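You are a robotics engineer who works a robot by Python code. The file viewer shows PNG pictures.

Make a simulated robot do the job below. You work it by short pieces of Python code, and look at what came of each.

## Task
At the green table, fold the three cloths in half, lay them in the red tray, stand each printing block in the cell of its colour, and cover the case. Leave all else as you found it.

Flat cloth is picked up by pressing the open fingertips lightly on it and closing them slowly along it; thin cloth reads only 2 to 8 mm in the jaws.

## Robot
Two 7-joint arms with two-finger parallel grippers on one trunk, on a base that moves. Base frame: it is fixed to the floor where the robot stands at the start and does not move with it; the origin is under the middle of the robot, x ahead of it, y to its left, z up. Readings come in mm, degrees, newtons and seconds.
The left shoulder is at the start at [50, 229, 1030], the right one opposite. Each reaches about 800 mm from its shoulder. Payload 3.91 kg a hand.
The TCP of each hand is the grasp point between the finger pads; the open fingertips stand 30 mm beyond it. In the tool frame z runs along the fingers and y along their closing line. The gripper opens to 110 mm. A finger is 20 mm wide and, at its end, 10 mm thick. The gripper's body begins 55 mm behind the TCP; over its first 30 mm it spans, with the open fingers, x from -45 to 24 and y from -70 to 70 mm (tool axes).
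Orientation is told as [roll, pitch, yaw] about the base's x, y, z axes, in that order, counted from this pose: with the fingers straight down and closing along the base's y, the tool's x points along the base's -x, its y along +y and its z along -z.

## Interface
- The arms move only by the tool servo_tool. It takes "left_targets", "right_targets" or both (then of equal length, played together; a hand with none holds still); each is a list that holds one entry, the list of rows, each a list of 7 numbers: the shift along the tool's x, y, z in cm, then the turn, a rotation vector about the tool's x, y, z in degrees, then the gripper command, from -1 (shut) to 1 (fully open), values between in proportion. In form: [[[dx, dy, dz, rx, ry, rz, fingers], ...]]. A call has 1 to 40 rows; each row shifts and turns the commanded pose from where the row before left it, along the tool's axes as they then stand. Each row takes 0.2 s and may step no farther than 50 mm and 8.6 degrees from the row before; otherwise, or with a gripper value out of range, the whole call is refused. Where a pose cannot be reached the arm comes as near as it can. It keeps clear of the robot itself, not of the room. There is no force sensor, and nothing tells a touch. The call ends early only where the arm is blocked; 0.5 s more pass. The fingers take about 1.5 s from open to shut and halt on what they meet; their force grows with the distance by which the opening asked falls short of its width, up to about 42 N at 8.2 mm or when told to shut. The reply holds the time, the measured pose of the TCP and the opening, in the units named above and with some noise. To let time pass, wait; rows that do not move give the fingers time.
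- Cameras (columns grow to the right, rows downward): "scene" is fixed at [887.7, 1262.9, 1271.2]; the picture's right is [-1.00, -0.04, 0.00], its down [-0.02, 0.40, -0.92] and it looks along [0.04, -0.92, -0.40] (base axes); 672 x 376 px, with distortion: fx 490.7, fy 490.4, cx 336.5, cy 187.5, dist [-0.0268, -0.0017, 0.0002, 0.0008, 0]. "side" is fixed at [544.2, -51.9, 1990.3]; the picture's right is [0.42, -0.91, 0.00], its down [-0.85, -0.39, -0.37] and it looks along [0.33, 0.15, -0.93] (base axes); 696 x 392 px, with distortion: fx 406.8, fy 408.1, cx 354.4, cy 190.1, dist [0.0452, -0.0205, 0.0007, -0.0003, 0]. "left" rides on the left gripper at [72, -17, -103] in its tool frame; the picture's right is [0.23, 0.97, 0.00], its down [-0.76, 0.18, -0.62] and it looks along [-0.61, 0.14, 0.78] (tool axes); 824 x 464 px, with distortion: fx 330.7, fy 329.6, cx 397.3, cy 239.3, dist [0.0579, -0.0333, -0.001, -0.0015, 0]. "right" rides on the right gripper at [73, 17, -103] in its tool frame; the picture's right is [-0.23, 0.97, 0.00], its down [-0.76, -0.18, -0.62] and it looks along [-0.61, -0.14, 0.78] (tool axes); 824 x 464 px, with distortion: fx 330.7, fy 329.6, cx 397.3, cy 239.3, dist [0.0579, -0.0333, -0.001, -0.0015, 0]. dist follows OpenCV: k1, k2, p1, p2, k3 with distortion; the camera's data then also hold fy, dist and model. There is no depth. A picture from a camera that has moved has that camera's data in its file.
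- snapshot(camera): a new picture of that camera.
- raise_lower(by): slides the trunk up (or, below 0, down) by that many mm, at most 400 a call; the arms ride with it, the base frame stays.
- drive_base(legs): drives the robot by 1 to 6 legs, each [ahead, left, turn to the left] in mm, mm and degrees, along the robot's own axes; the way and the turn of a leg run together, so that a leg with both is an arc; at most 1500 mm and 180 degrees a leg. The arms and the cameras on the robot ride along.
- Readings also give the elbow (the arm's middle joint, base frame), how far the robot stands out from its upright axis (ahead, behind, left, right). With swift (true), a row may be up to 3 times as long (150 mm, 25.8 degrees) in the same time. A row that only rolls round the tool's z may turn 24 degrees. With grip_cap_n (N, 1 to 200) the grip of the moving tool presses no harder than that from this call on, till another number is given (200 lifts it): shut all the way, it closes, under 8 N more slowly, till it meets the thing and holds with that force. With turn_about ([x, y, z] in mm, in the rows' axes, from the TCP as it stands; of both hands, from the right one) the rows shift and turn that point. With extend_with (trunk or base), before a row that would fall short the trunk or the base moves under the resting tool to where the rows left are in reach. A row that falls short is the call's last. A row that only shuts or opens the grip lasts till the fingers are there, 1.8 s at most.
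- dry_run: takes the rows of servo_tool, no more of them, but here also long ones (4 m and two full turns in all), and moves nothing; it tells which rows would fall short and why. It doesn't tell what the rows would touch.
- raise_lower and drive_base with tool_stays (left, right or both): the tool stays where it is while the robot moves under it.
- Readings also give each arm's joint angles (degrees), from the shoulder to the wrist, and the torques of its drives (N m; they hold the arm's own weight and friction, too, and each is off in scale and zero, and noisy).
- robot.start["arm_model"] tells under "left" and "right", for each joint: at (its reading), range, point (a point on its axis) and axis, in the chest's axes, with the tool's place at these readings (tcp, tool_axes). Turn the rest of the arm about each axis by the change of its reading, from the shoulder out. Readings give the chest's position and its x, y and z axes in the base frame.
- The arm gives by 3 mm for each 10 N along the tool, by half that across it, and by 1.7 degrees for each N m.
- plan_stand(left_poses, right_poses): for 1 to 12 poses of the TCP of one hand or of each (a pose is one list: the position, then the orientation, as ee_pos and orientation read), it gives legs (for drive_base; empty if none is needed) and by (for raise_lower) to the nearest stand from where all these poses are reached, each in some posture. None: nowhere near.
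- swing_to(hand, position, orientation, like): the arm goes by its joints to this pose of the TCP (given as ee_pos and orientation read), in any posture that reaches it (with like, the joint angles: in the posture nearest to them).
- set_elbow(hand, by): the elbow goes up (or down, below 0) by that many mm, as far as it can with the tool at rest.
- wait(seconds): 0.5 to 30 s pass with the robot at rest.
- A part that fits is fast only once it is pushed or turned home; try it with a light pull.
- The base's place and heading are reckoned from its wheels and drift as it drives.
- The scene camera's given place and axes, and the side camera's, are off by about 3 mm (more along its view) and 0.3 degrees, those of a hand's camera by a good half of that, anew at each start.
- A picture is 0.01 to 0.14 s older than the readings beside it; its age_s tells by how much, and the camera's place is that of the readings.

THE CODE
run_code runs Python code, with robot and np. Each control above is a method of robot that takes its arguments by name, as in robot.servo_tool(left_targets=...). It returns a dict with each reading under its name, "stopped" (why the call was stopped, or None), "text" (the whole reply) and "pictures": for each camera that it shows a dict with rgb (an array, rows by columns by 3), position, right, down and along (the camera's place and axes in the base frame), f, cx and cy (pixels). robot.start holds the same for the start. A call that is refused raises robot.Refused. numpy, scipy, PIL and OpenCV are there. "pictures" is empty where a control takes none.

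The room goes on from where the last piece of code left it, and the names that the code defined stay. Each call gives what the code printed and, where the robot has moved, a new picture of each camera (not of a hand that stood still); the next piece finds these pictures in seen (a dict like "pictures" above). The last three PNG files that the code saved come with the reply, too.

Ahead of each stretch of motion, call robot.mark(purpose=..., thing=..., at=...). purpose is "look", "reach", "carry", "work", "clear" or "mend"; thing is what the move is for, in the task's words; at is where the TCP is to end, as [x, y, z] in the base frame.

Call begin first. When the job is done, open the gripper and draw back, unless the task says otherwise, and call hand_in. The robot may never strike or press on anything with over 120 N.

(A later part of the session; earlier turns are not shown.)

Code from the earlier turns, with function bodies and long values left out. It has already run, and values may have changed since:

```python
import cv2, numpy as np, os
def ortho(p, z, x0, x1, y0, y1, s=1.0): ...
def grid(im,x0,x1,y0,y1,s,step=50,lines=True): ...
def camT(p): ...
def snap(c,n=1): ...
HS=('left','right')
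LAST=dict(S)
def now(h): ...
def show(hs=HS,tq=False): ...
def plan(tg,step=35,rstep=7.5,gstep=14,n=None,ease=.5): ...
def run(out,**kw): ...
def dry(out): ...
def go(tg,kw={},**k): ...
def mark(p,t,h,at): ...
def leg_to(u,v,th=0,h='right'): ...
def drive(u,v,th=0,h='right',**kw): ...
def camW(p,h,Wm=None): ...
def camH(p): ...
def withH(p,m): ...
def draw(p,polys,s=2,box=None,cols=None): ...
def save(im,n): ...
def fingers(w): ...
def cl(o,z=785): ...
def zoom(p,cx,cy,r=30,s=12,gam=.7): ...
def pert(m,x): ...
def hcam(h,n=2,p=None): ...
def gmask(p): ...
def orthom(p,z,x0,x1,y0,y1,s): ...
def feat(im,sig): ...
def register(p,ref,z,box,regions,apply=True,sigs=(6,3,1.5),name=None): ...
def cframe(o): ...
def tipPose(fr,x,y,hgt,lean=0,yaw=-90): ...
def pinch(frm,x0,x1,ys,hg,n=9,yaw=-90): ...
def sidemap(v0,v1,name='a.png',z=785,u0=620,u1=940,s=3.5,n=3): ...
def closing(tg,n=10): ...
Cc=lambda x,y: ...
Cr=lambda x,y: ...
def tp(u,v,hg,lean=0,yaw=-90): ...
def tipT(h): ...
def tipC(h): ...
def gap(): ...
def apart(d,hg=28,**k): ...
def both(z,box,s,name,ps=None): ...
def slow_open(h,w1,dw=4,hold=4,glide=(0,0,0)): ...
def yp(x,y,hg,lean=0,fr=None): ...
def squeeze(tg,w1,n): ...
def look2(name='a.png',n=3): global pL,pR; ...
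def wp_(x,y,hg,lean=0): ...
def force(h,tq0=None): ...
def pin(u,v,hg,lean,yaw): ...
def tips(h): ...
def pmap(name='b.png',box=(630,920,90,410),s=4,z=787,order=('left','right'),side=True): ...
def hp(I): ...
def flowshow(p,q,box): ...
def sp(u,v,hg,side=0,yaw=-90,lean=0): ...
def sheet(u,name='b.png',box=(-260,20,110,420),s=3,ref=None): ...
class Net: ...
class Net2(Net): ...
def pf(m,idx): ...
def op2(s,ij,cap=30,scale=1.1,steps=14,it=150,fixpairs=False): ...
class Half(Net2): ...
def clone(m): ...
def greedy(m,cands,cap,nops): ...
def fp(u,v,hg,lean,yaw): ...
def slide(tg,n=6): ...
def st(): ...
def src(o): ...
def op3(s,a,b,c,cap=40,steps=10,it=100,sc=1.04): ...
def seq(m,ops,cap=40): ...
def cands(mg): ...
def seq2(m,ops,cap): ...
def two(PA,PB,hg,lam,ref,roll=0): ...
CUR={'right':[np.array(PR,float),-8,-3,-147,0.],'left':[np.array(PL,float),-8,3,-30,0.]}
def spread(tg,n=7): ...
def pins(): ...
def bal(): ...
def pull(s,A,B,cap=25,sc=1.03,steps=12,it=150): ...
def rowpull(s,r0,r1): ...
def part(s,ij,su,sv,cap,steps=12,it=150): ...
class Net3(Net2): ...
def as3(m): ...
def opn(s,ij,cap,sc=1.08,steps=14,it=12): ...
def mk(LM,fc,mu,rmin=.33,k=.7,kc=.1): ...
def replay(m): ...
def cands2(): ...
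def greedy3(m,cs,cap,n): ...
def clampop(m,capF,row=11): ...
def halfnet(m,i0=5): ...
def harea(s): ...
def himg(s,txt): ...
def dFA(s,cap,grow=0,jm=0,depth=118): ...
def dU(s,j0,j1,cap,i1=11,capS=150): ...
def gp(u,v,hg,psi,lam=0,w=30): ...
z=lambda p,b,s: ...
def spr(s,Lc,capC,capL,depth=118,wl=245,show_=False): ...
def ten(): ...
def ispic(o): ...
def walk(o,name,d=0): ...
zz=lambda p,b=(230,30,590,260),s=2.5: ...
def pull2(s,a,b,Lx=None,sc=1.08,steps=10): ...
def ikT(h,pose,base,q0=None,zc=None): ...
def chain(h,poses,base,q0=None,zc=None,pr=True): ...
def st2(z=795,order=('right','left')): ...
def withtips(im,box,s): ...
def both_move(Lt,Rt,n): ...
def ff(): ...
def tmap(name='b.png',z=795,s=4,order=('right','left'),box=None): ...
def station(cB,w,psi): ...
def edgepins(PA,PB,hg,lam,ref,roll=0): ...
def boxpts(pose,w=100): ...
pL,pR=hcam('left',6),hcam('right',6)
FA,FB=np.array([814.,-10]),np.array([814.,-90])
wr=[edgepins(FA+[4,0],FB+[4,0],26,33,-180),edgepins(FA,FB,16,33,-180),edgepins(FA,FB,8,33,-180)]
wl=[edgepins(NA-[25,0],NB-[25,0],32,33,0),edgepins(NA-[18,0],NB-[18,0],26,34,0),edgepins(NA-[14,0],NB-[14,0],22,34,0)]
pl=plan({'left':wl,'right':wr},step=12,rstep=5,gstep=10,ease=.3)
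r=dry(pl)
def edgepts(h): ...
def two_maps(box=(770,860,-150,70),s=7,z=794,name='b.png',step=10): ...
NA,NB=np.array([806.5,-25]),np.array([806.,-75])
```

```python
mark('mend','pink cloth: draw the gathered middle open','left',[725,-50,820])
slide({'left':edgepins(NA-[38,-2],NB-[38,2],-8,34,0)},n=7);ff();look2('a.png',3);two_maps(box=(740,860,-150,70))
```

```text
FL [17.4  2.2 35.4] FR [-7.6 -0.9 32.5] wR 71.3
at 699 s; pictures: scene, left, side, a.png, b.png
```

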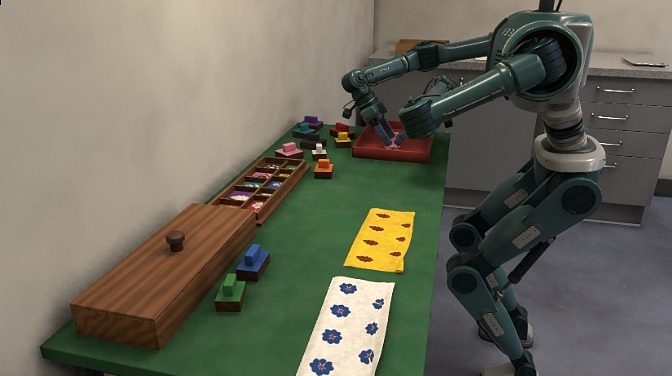

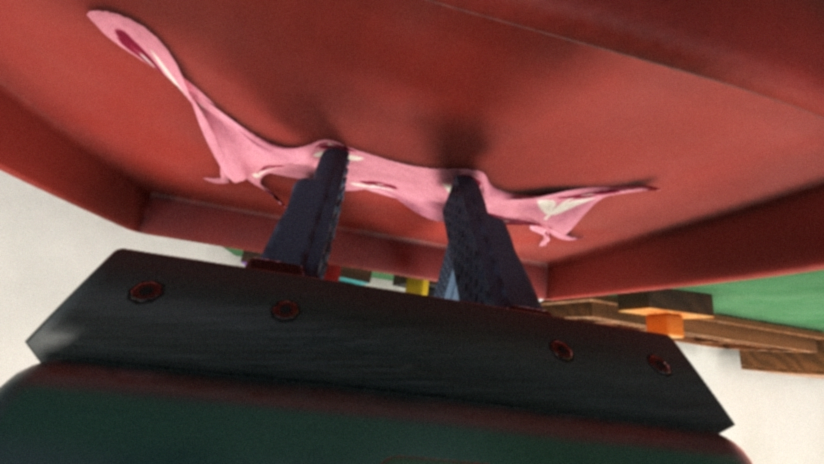

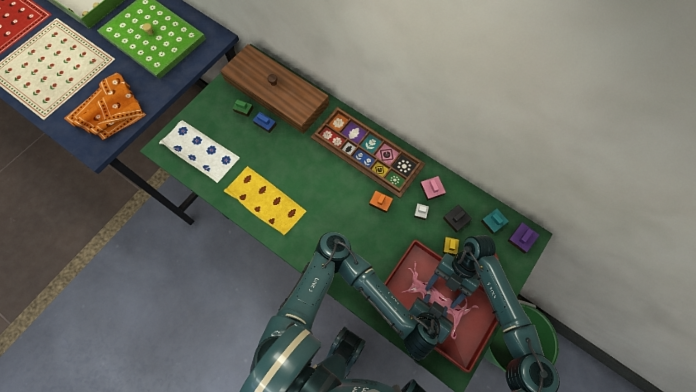

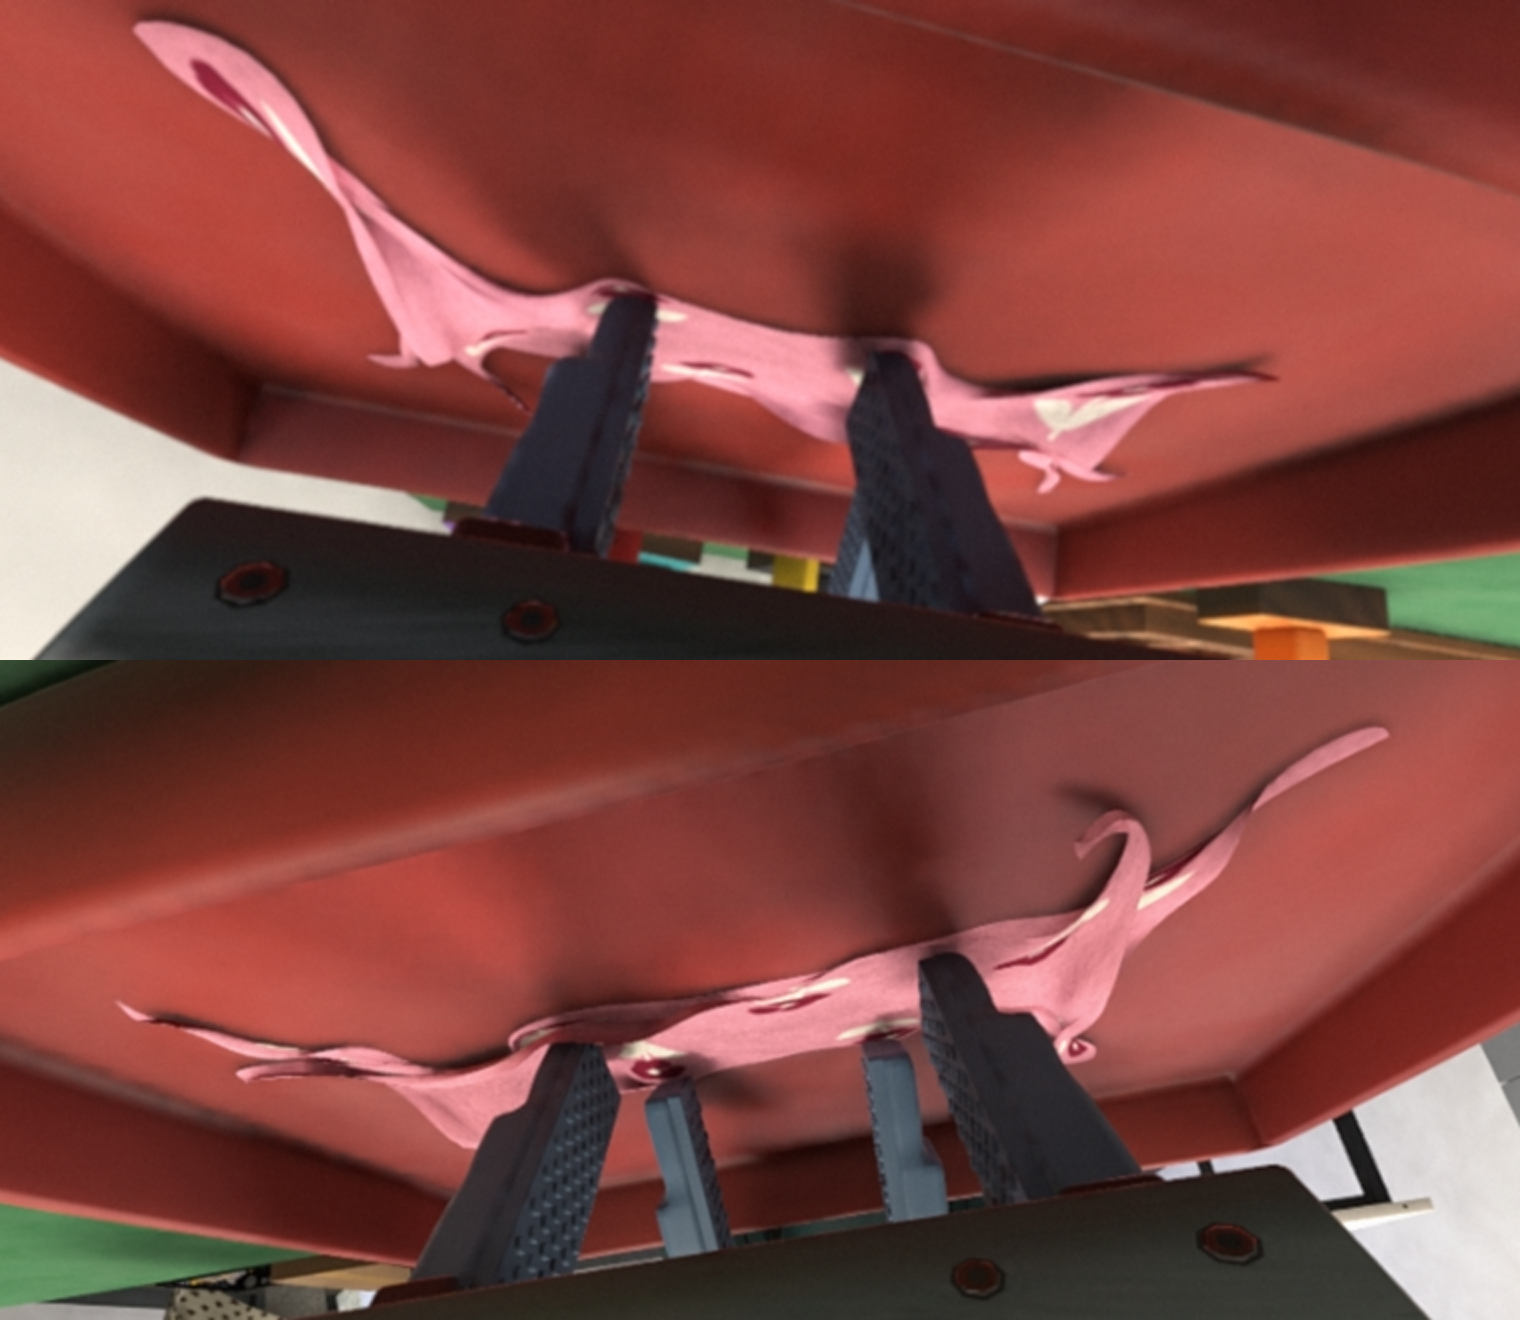

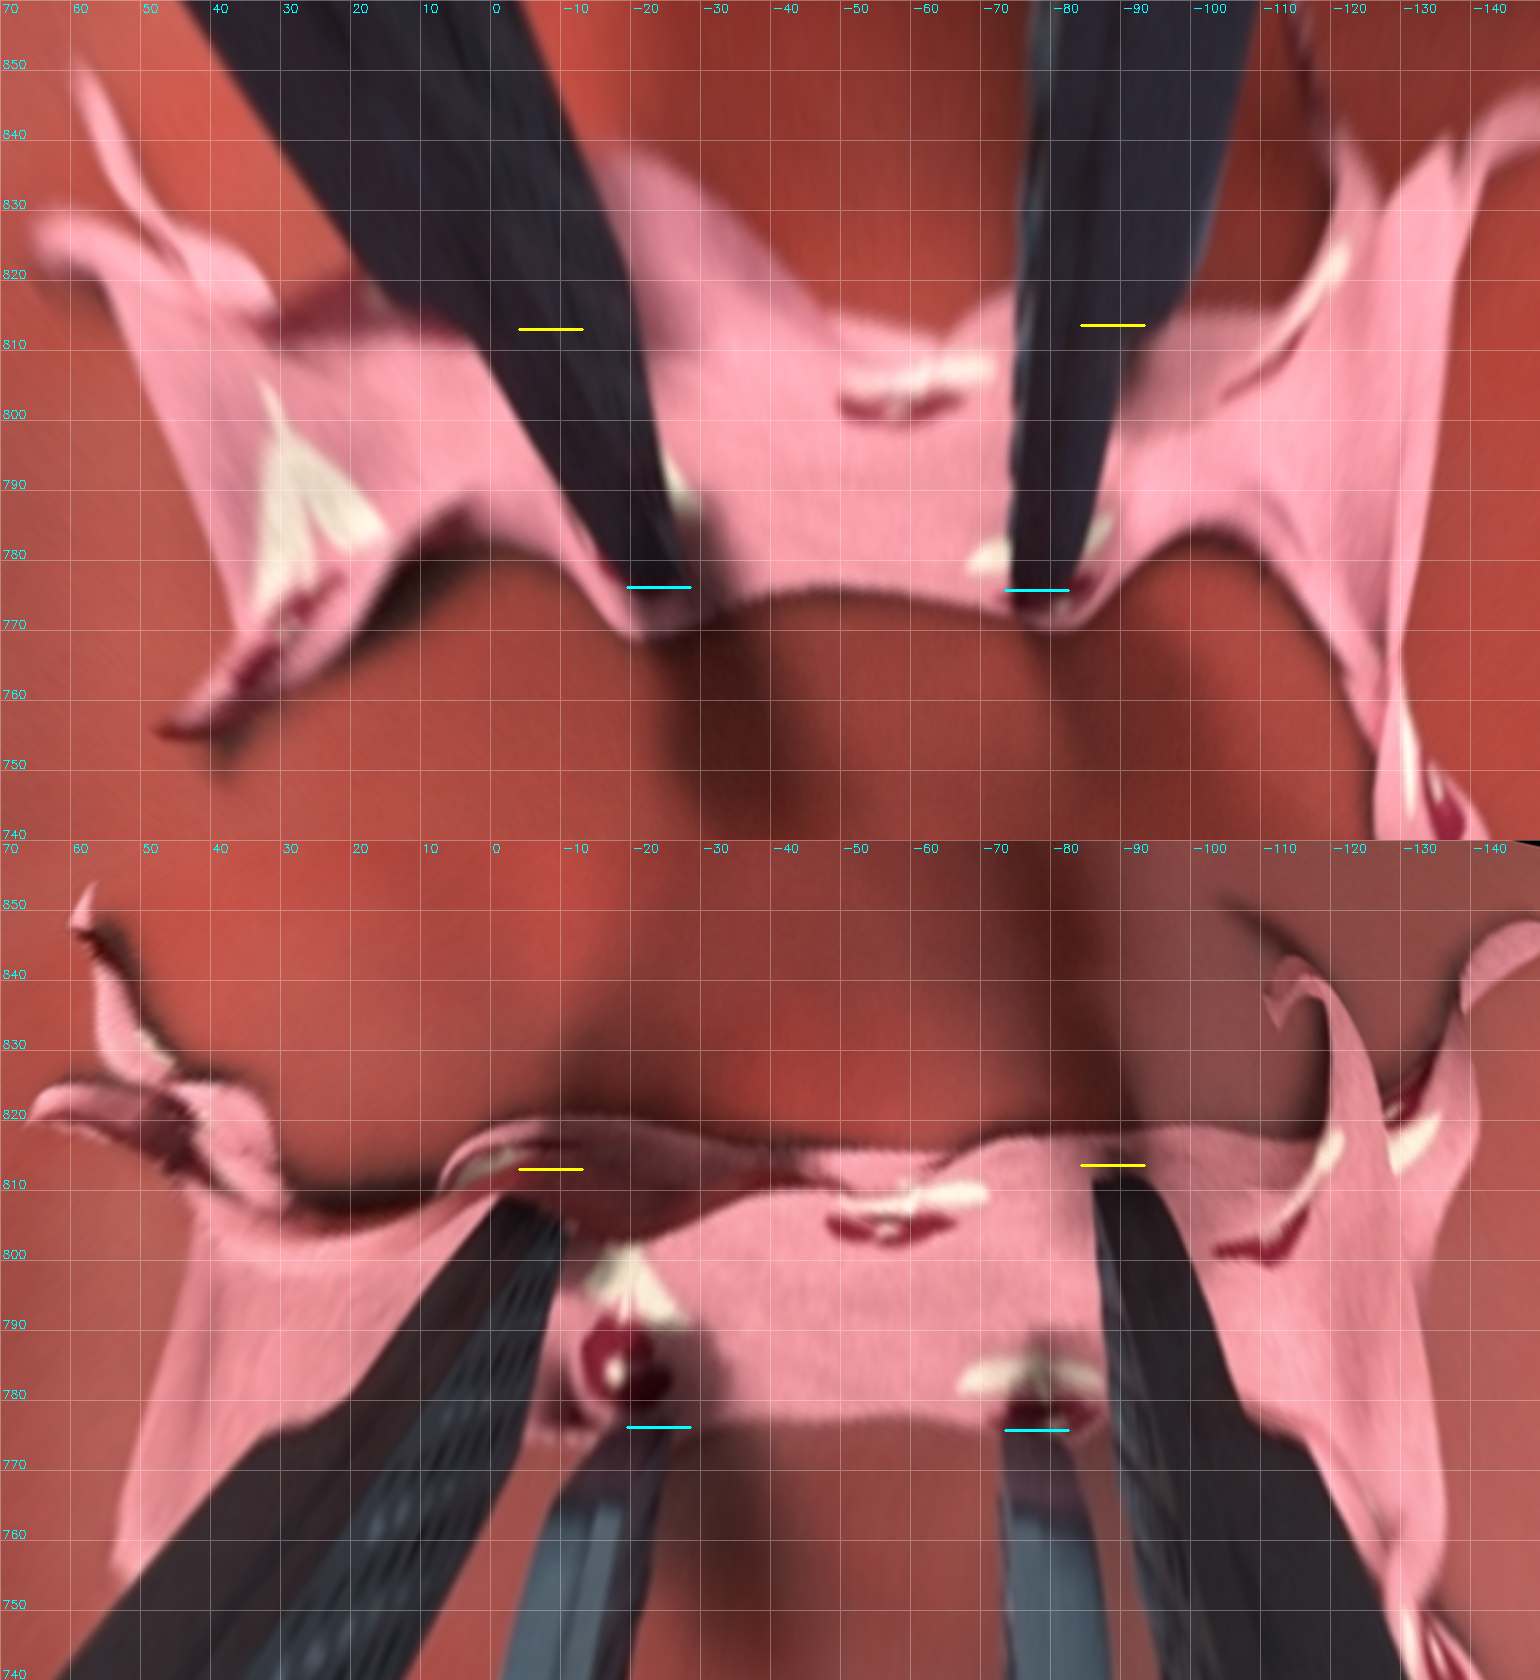

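```python
slide({'left':edgepins(NA-[68,-10],NB-[68,10],-9,33,0)},n=6);ff();look2('a.png',3);two_maps(box=(710,860,-160,70),s=6)
```

```text
FL [21.9  0.1 36.6] FR [-15.6   0.5  33.9] wR 71.3
at 704 s; pictures: scene, left, side, a.png, b.png
```

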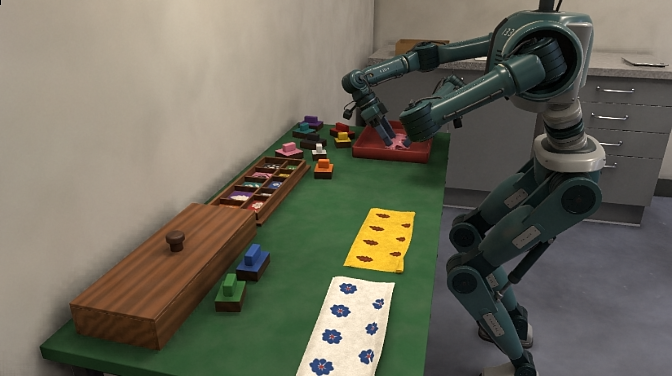

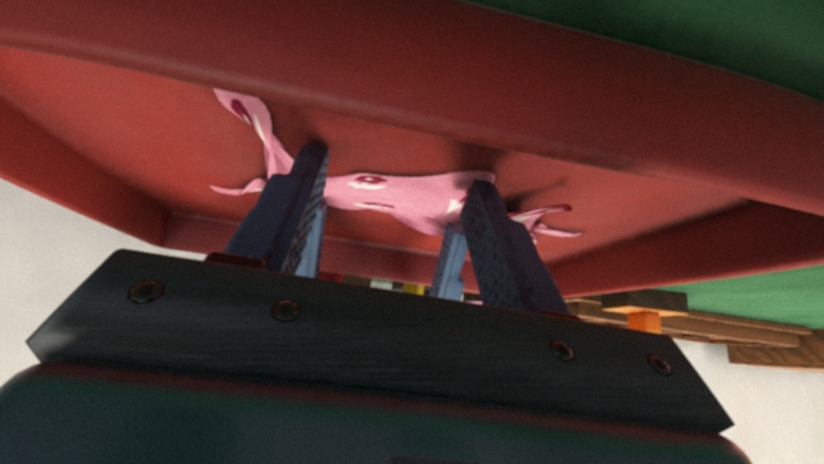

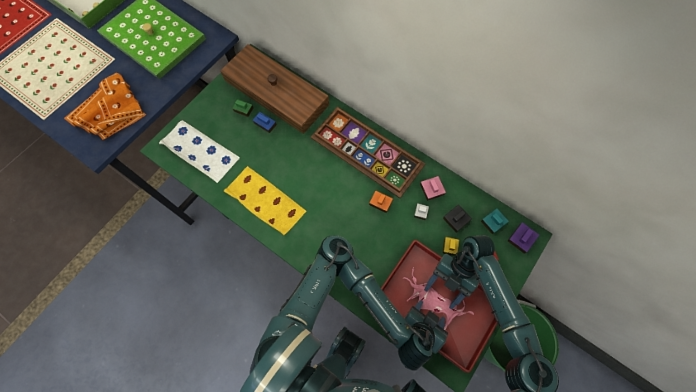

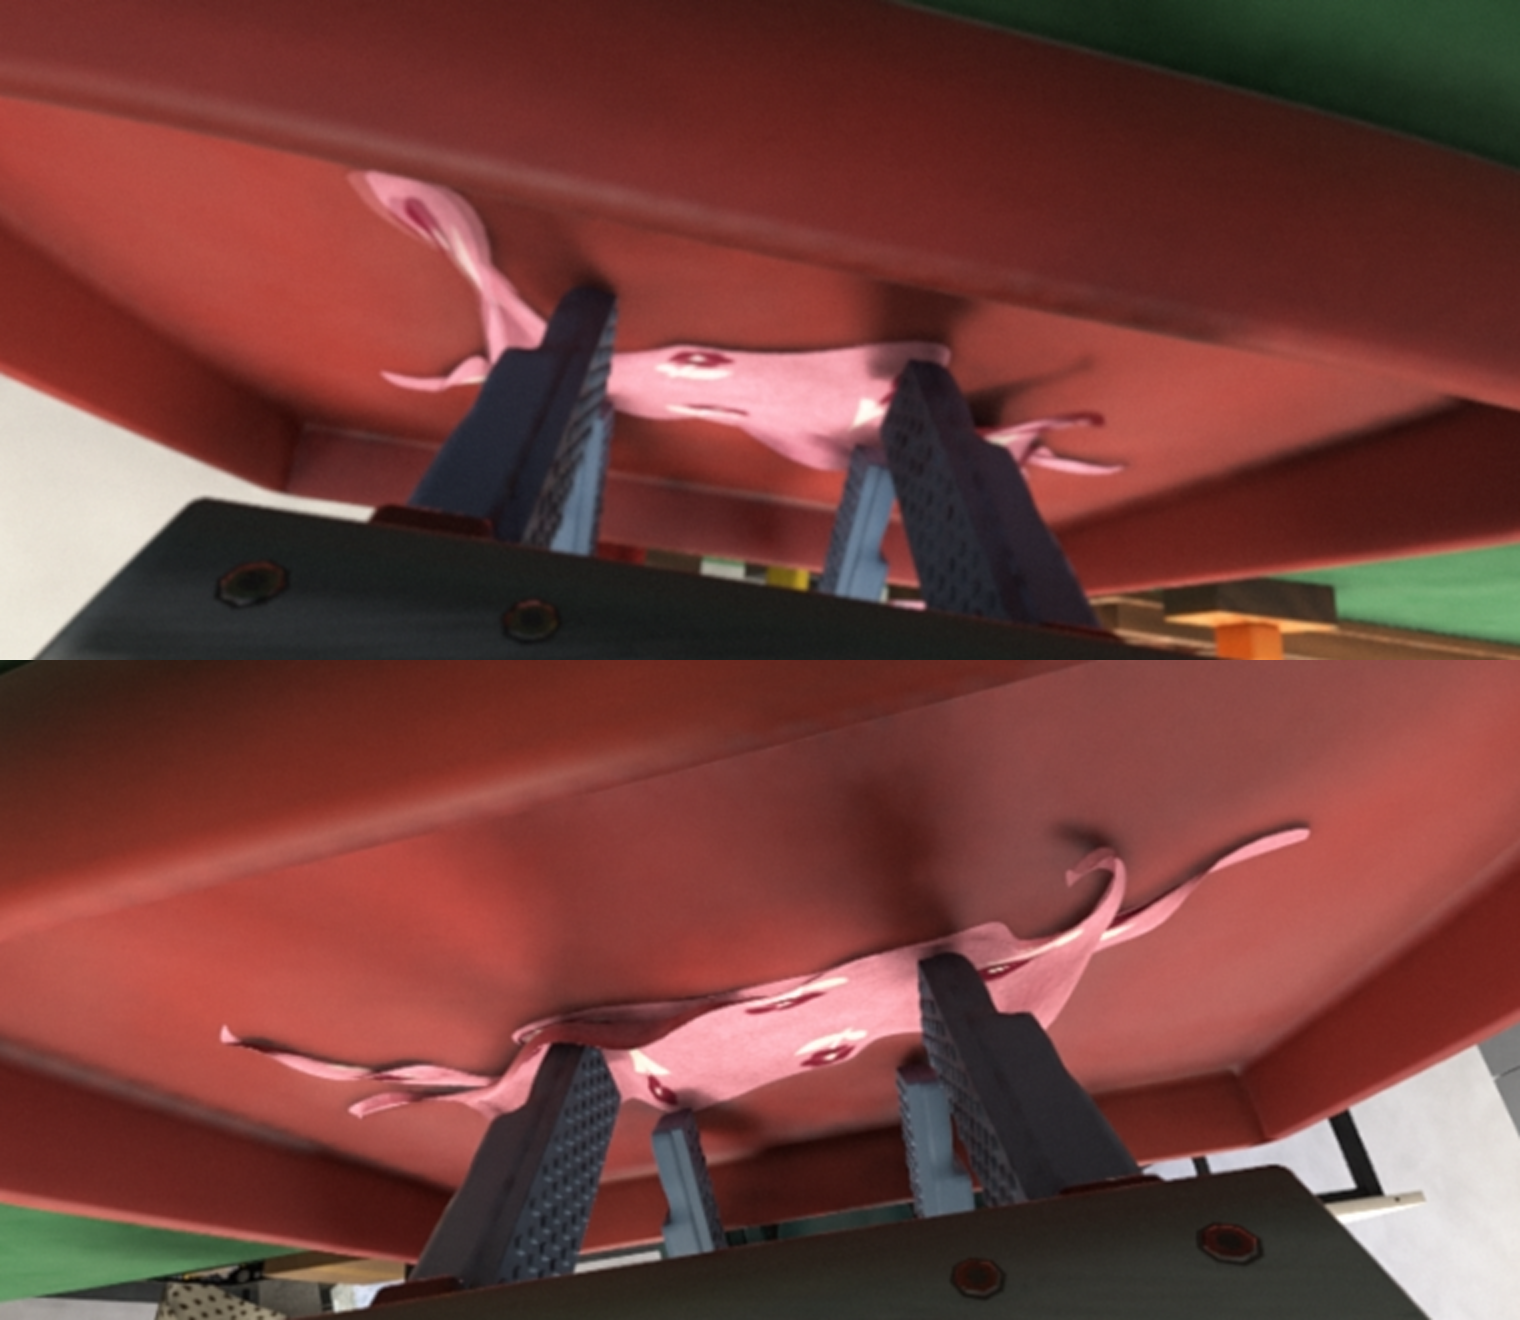

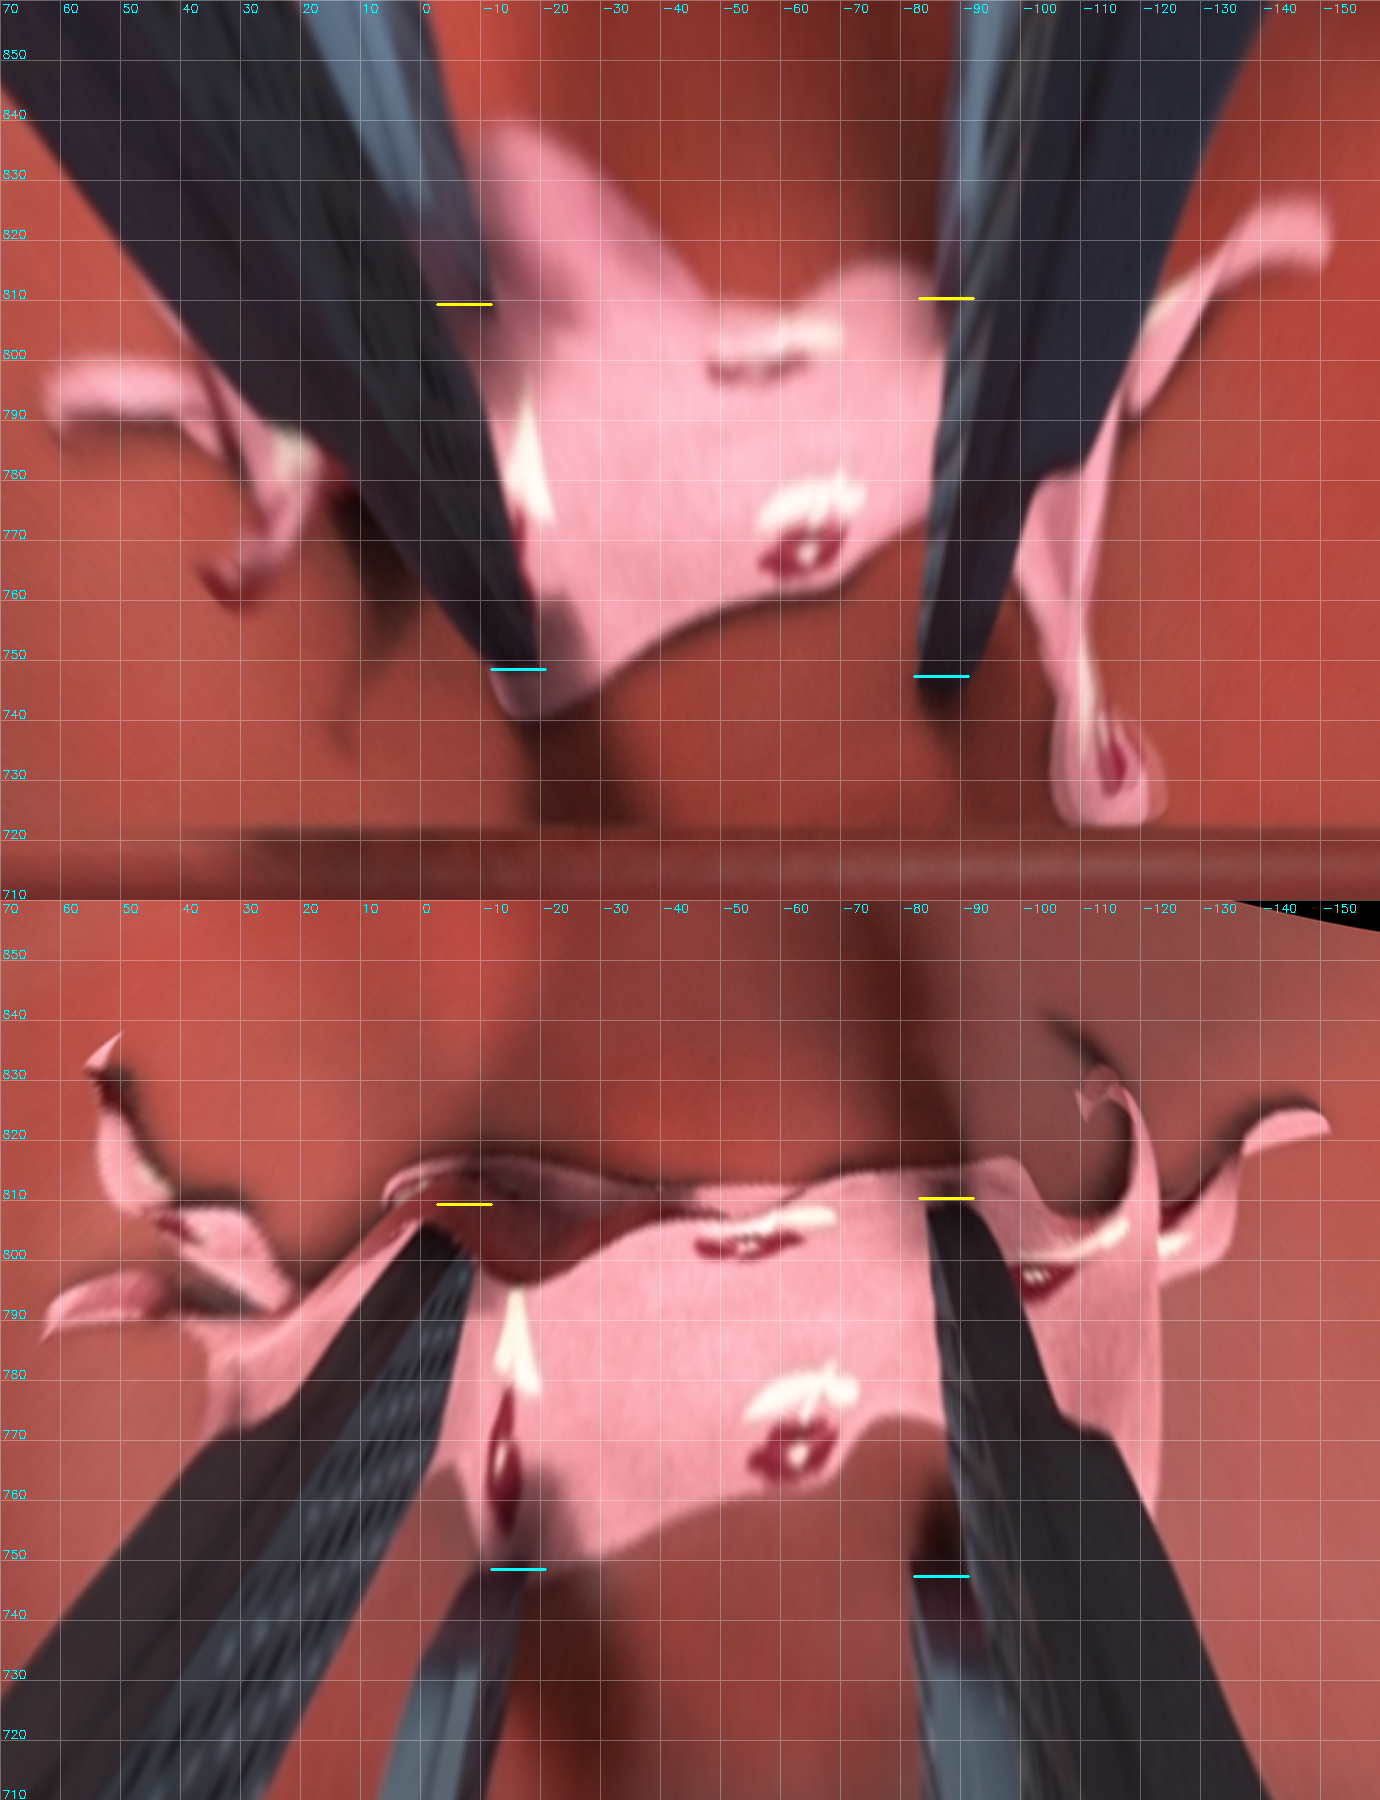

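```python
e=edgepts('left');e=e[np.argsort(-e[:,1])][:,:2];print(e)
go({'left':[edgepins(e[0]+[4,0],e[1]+[4,0],6,33,0),edgepins(e[0]+[4,0],e[1]+[4,0],26,28,0),edgepins(e[0]+[0,0],e[1]+[0,0],38,20,0)]},step=12,ease=.3)
look2('a.png',3);two_maps(box=(710,860,-160,70),s=6)
sd=camT(snap('side',6));save(grid(ortho(sd,794,690,890,-200,90,5),690,890,-200,90,5,20),'c.png')
```

```text
[[748.4 -16.4]
 [747.3 -87. ]]
at 710 s; pictures: scene, right, left, side, a.png, b.png, c.png
```

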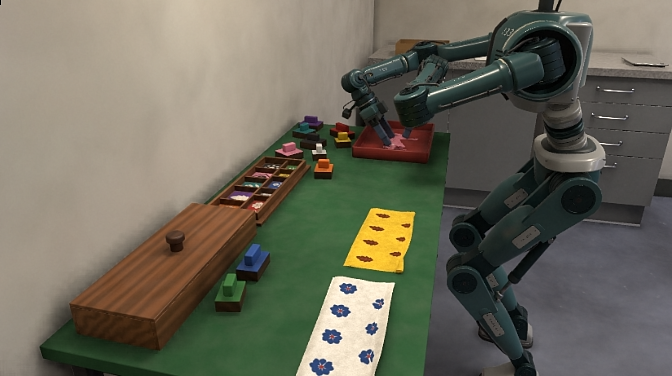

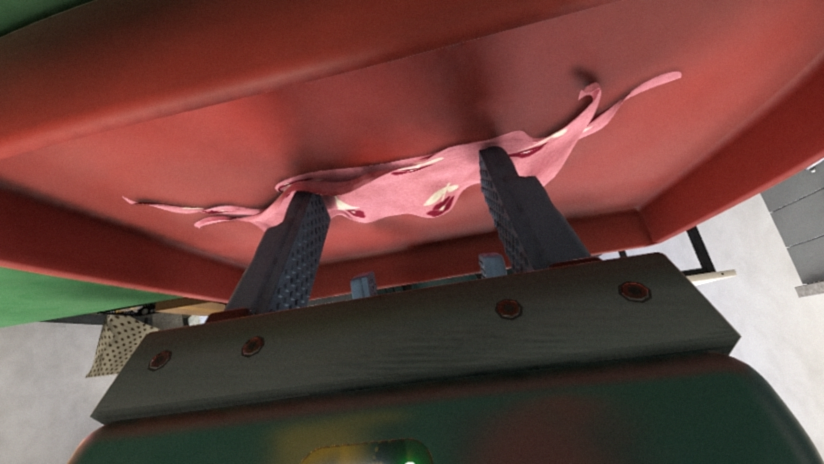

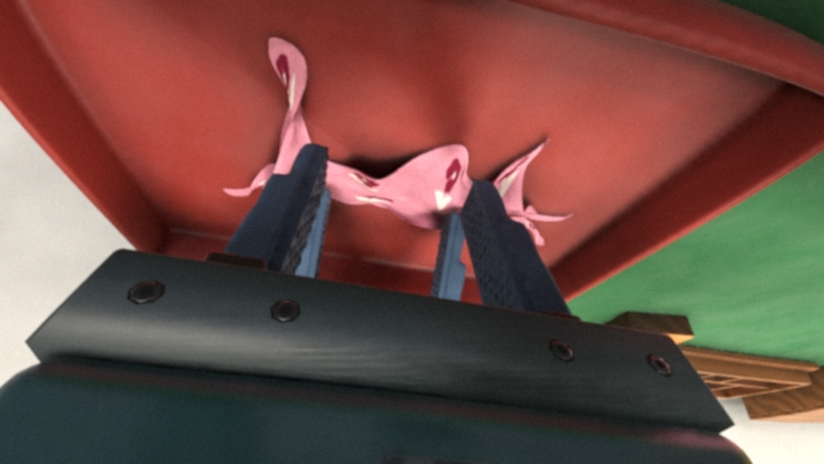

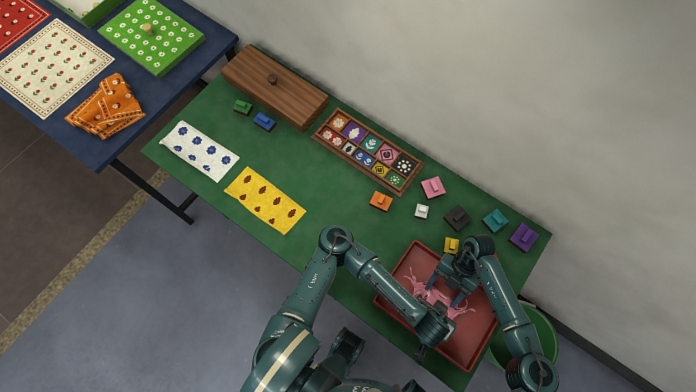

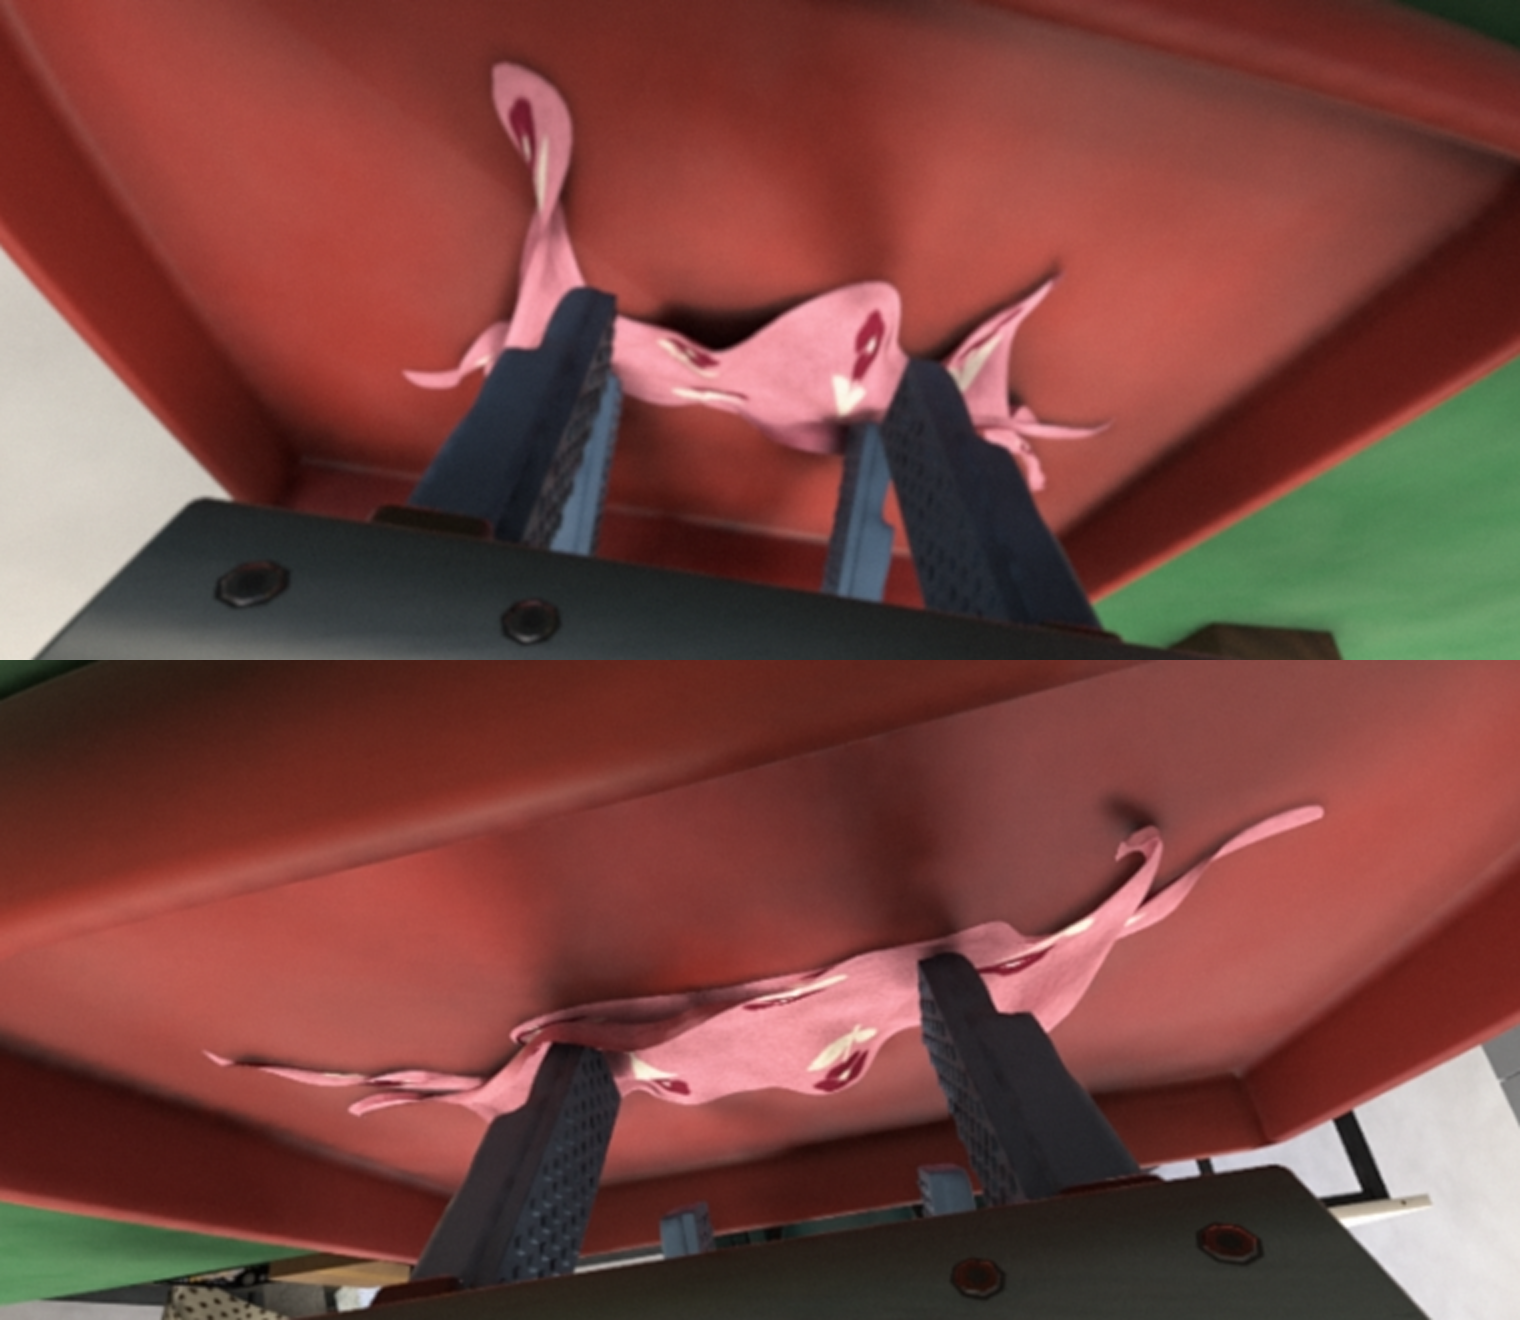

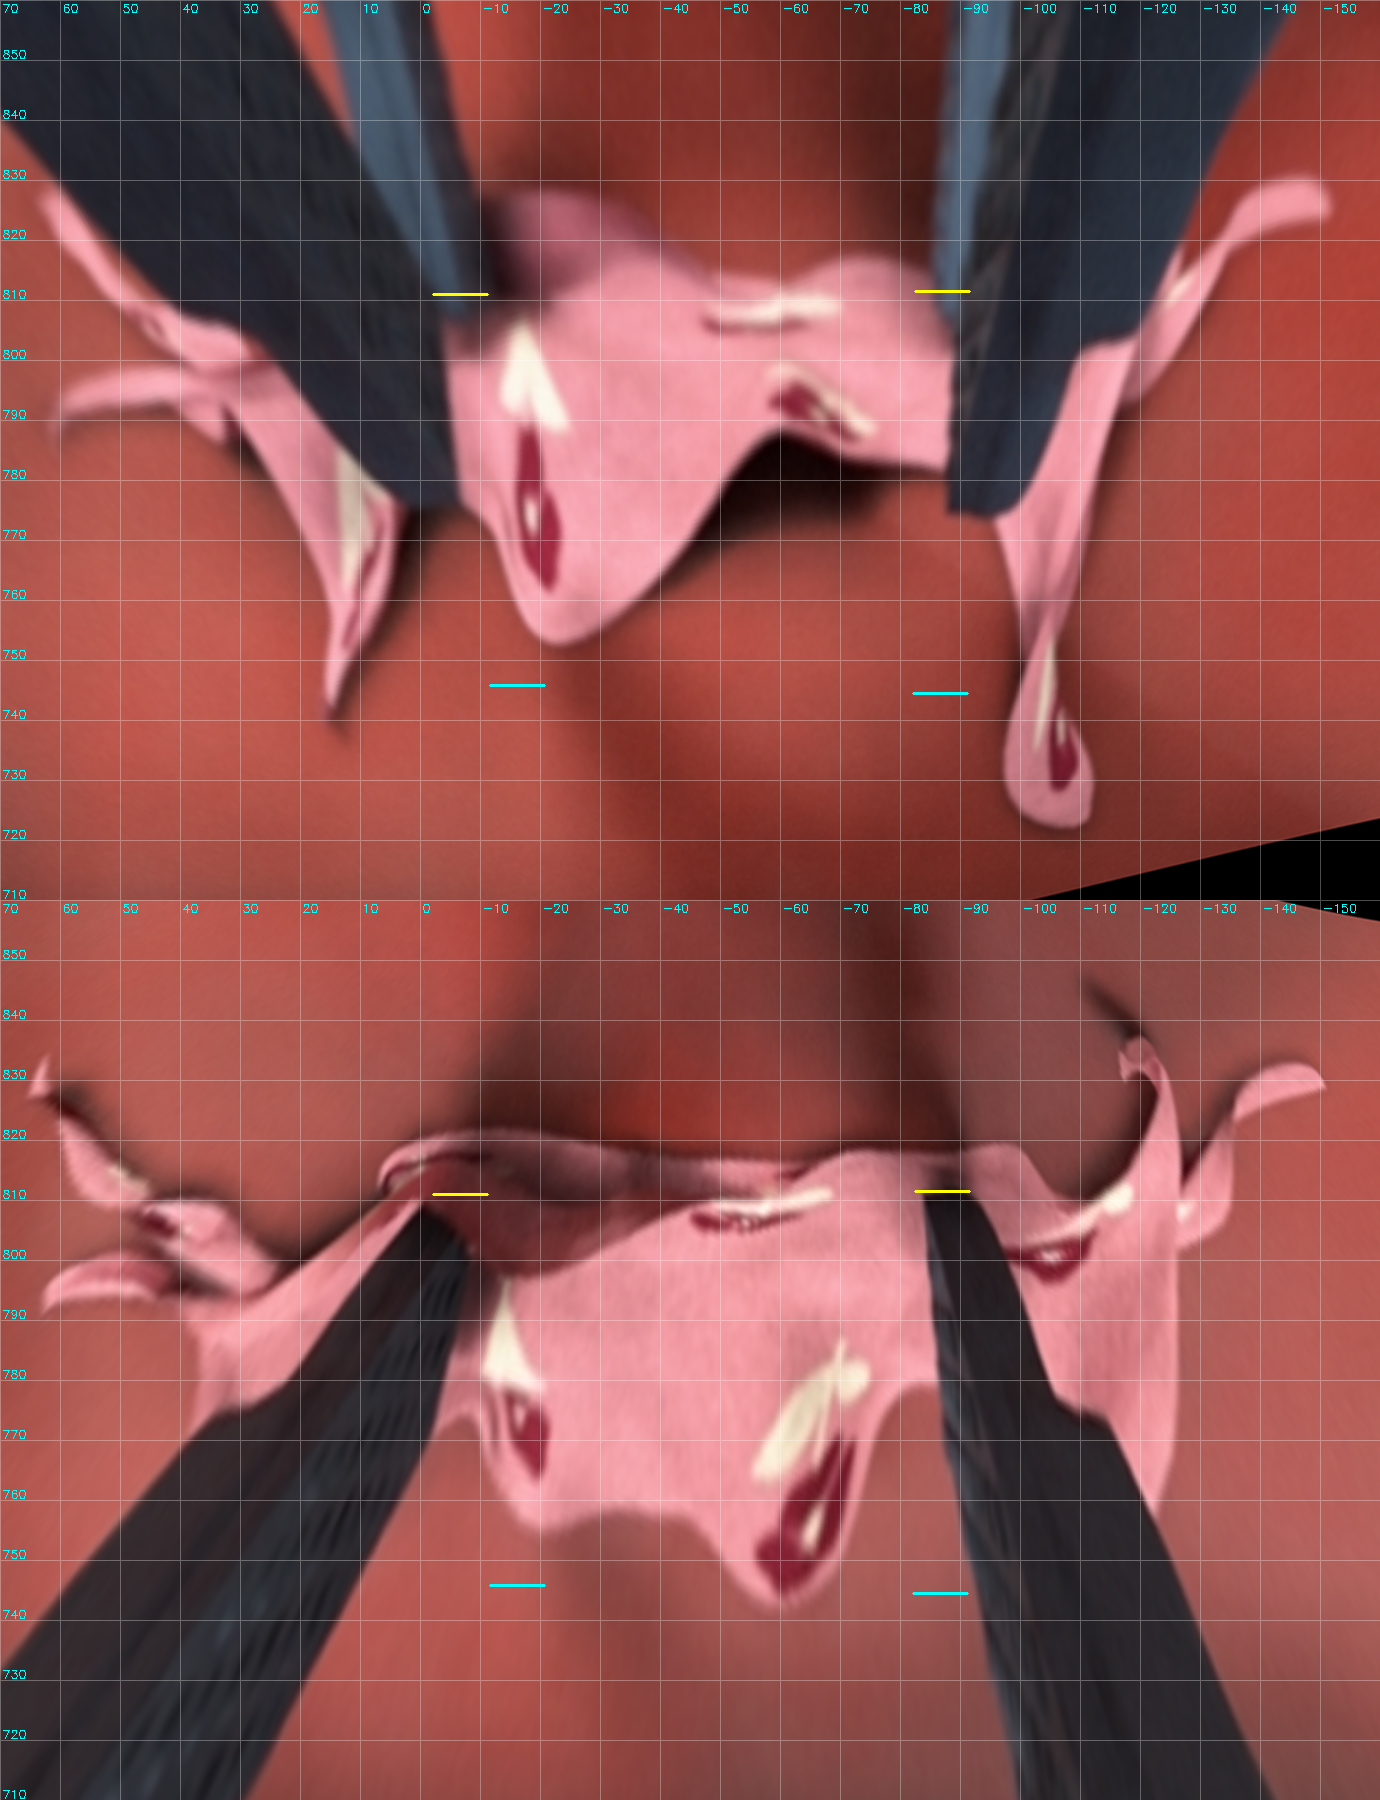

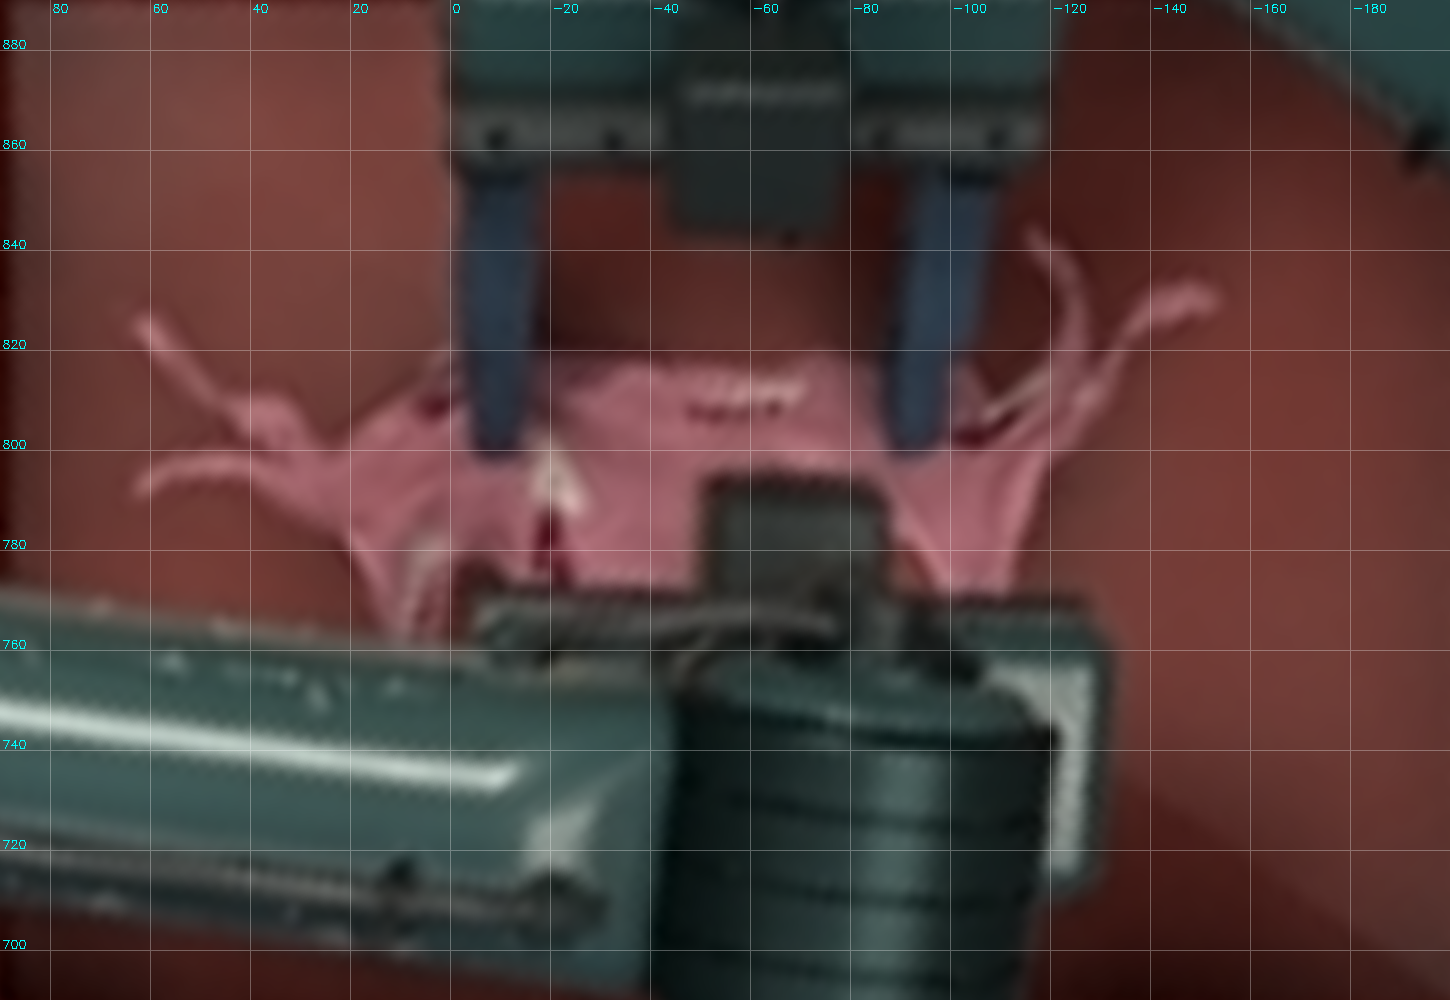

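```python
mark('mend','pink cloth: draw the left end of the fold out','left',[745,20,820])
A,B=np.array([757.,-21]),np.array([753.,12])
pl=plan({'left':[two(A+[-4,-12],B+[-4,-12],36,10,0),two(A,B,24,0,0),two(A,B,17,0,0)]},step=14,rstep=6,gstep=12,ease=.3);r=dry(pl)
if 'every row' in r['text']:
    run(pl);CUR['left']=[np.array([A,B]),17,0,0,0];show(['left']);look2('a.png',3);tmap('b.png',794,8,order=('left',),box=(710,850,-70,80))
```

```text
6 rows: every row is in reach
left T [755.   -4.5 829.1] rpy [0.  0.  6.9] lag [ 0.   0.  -2.9] w 25.1 q [ 66.6  25.5 -78.7 110.3  70.7 -97.9  89.3] elb [699. 288. 984.] 
t 712.7 chest [ 377.7  -50.9 1094.4]
at 713 s; pictures: scene, left, side, a.png, b.png
```

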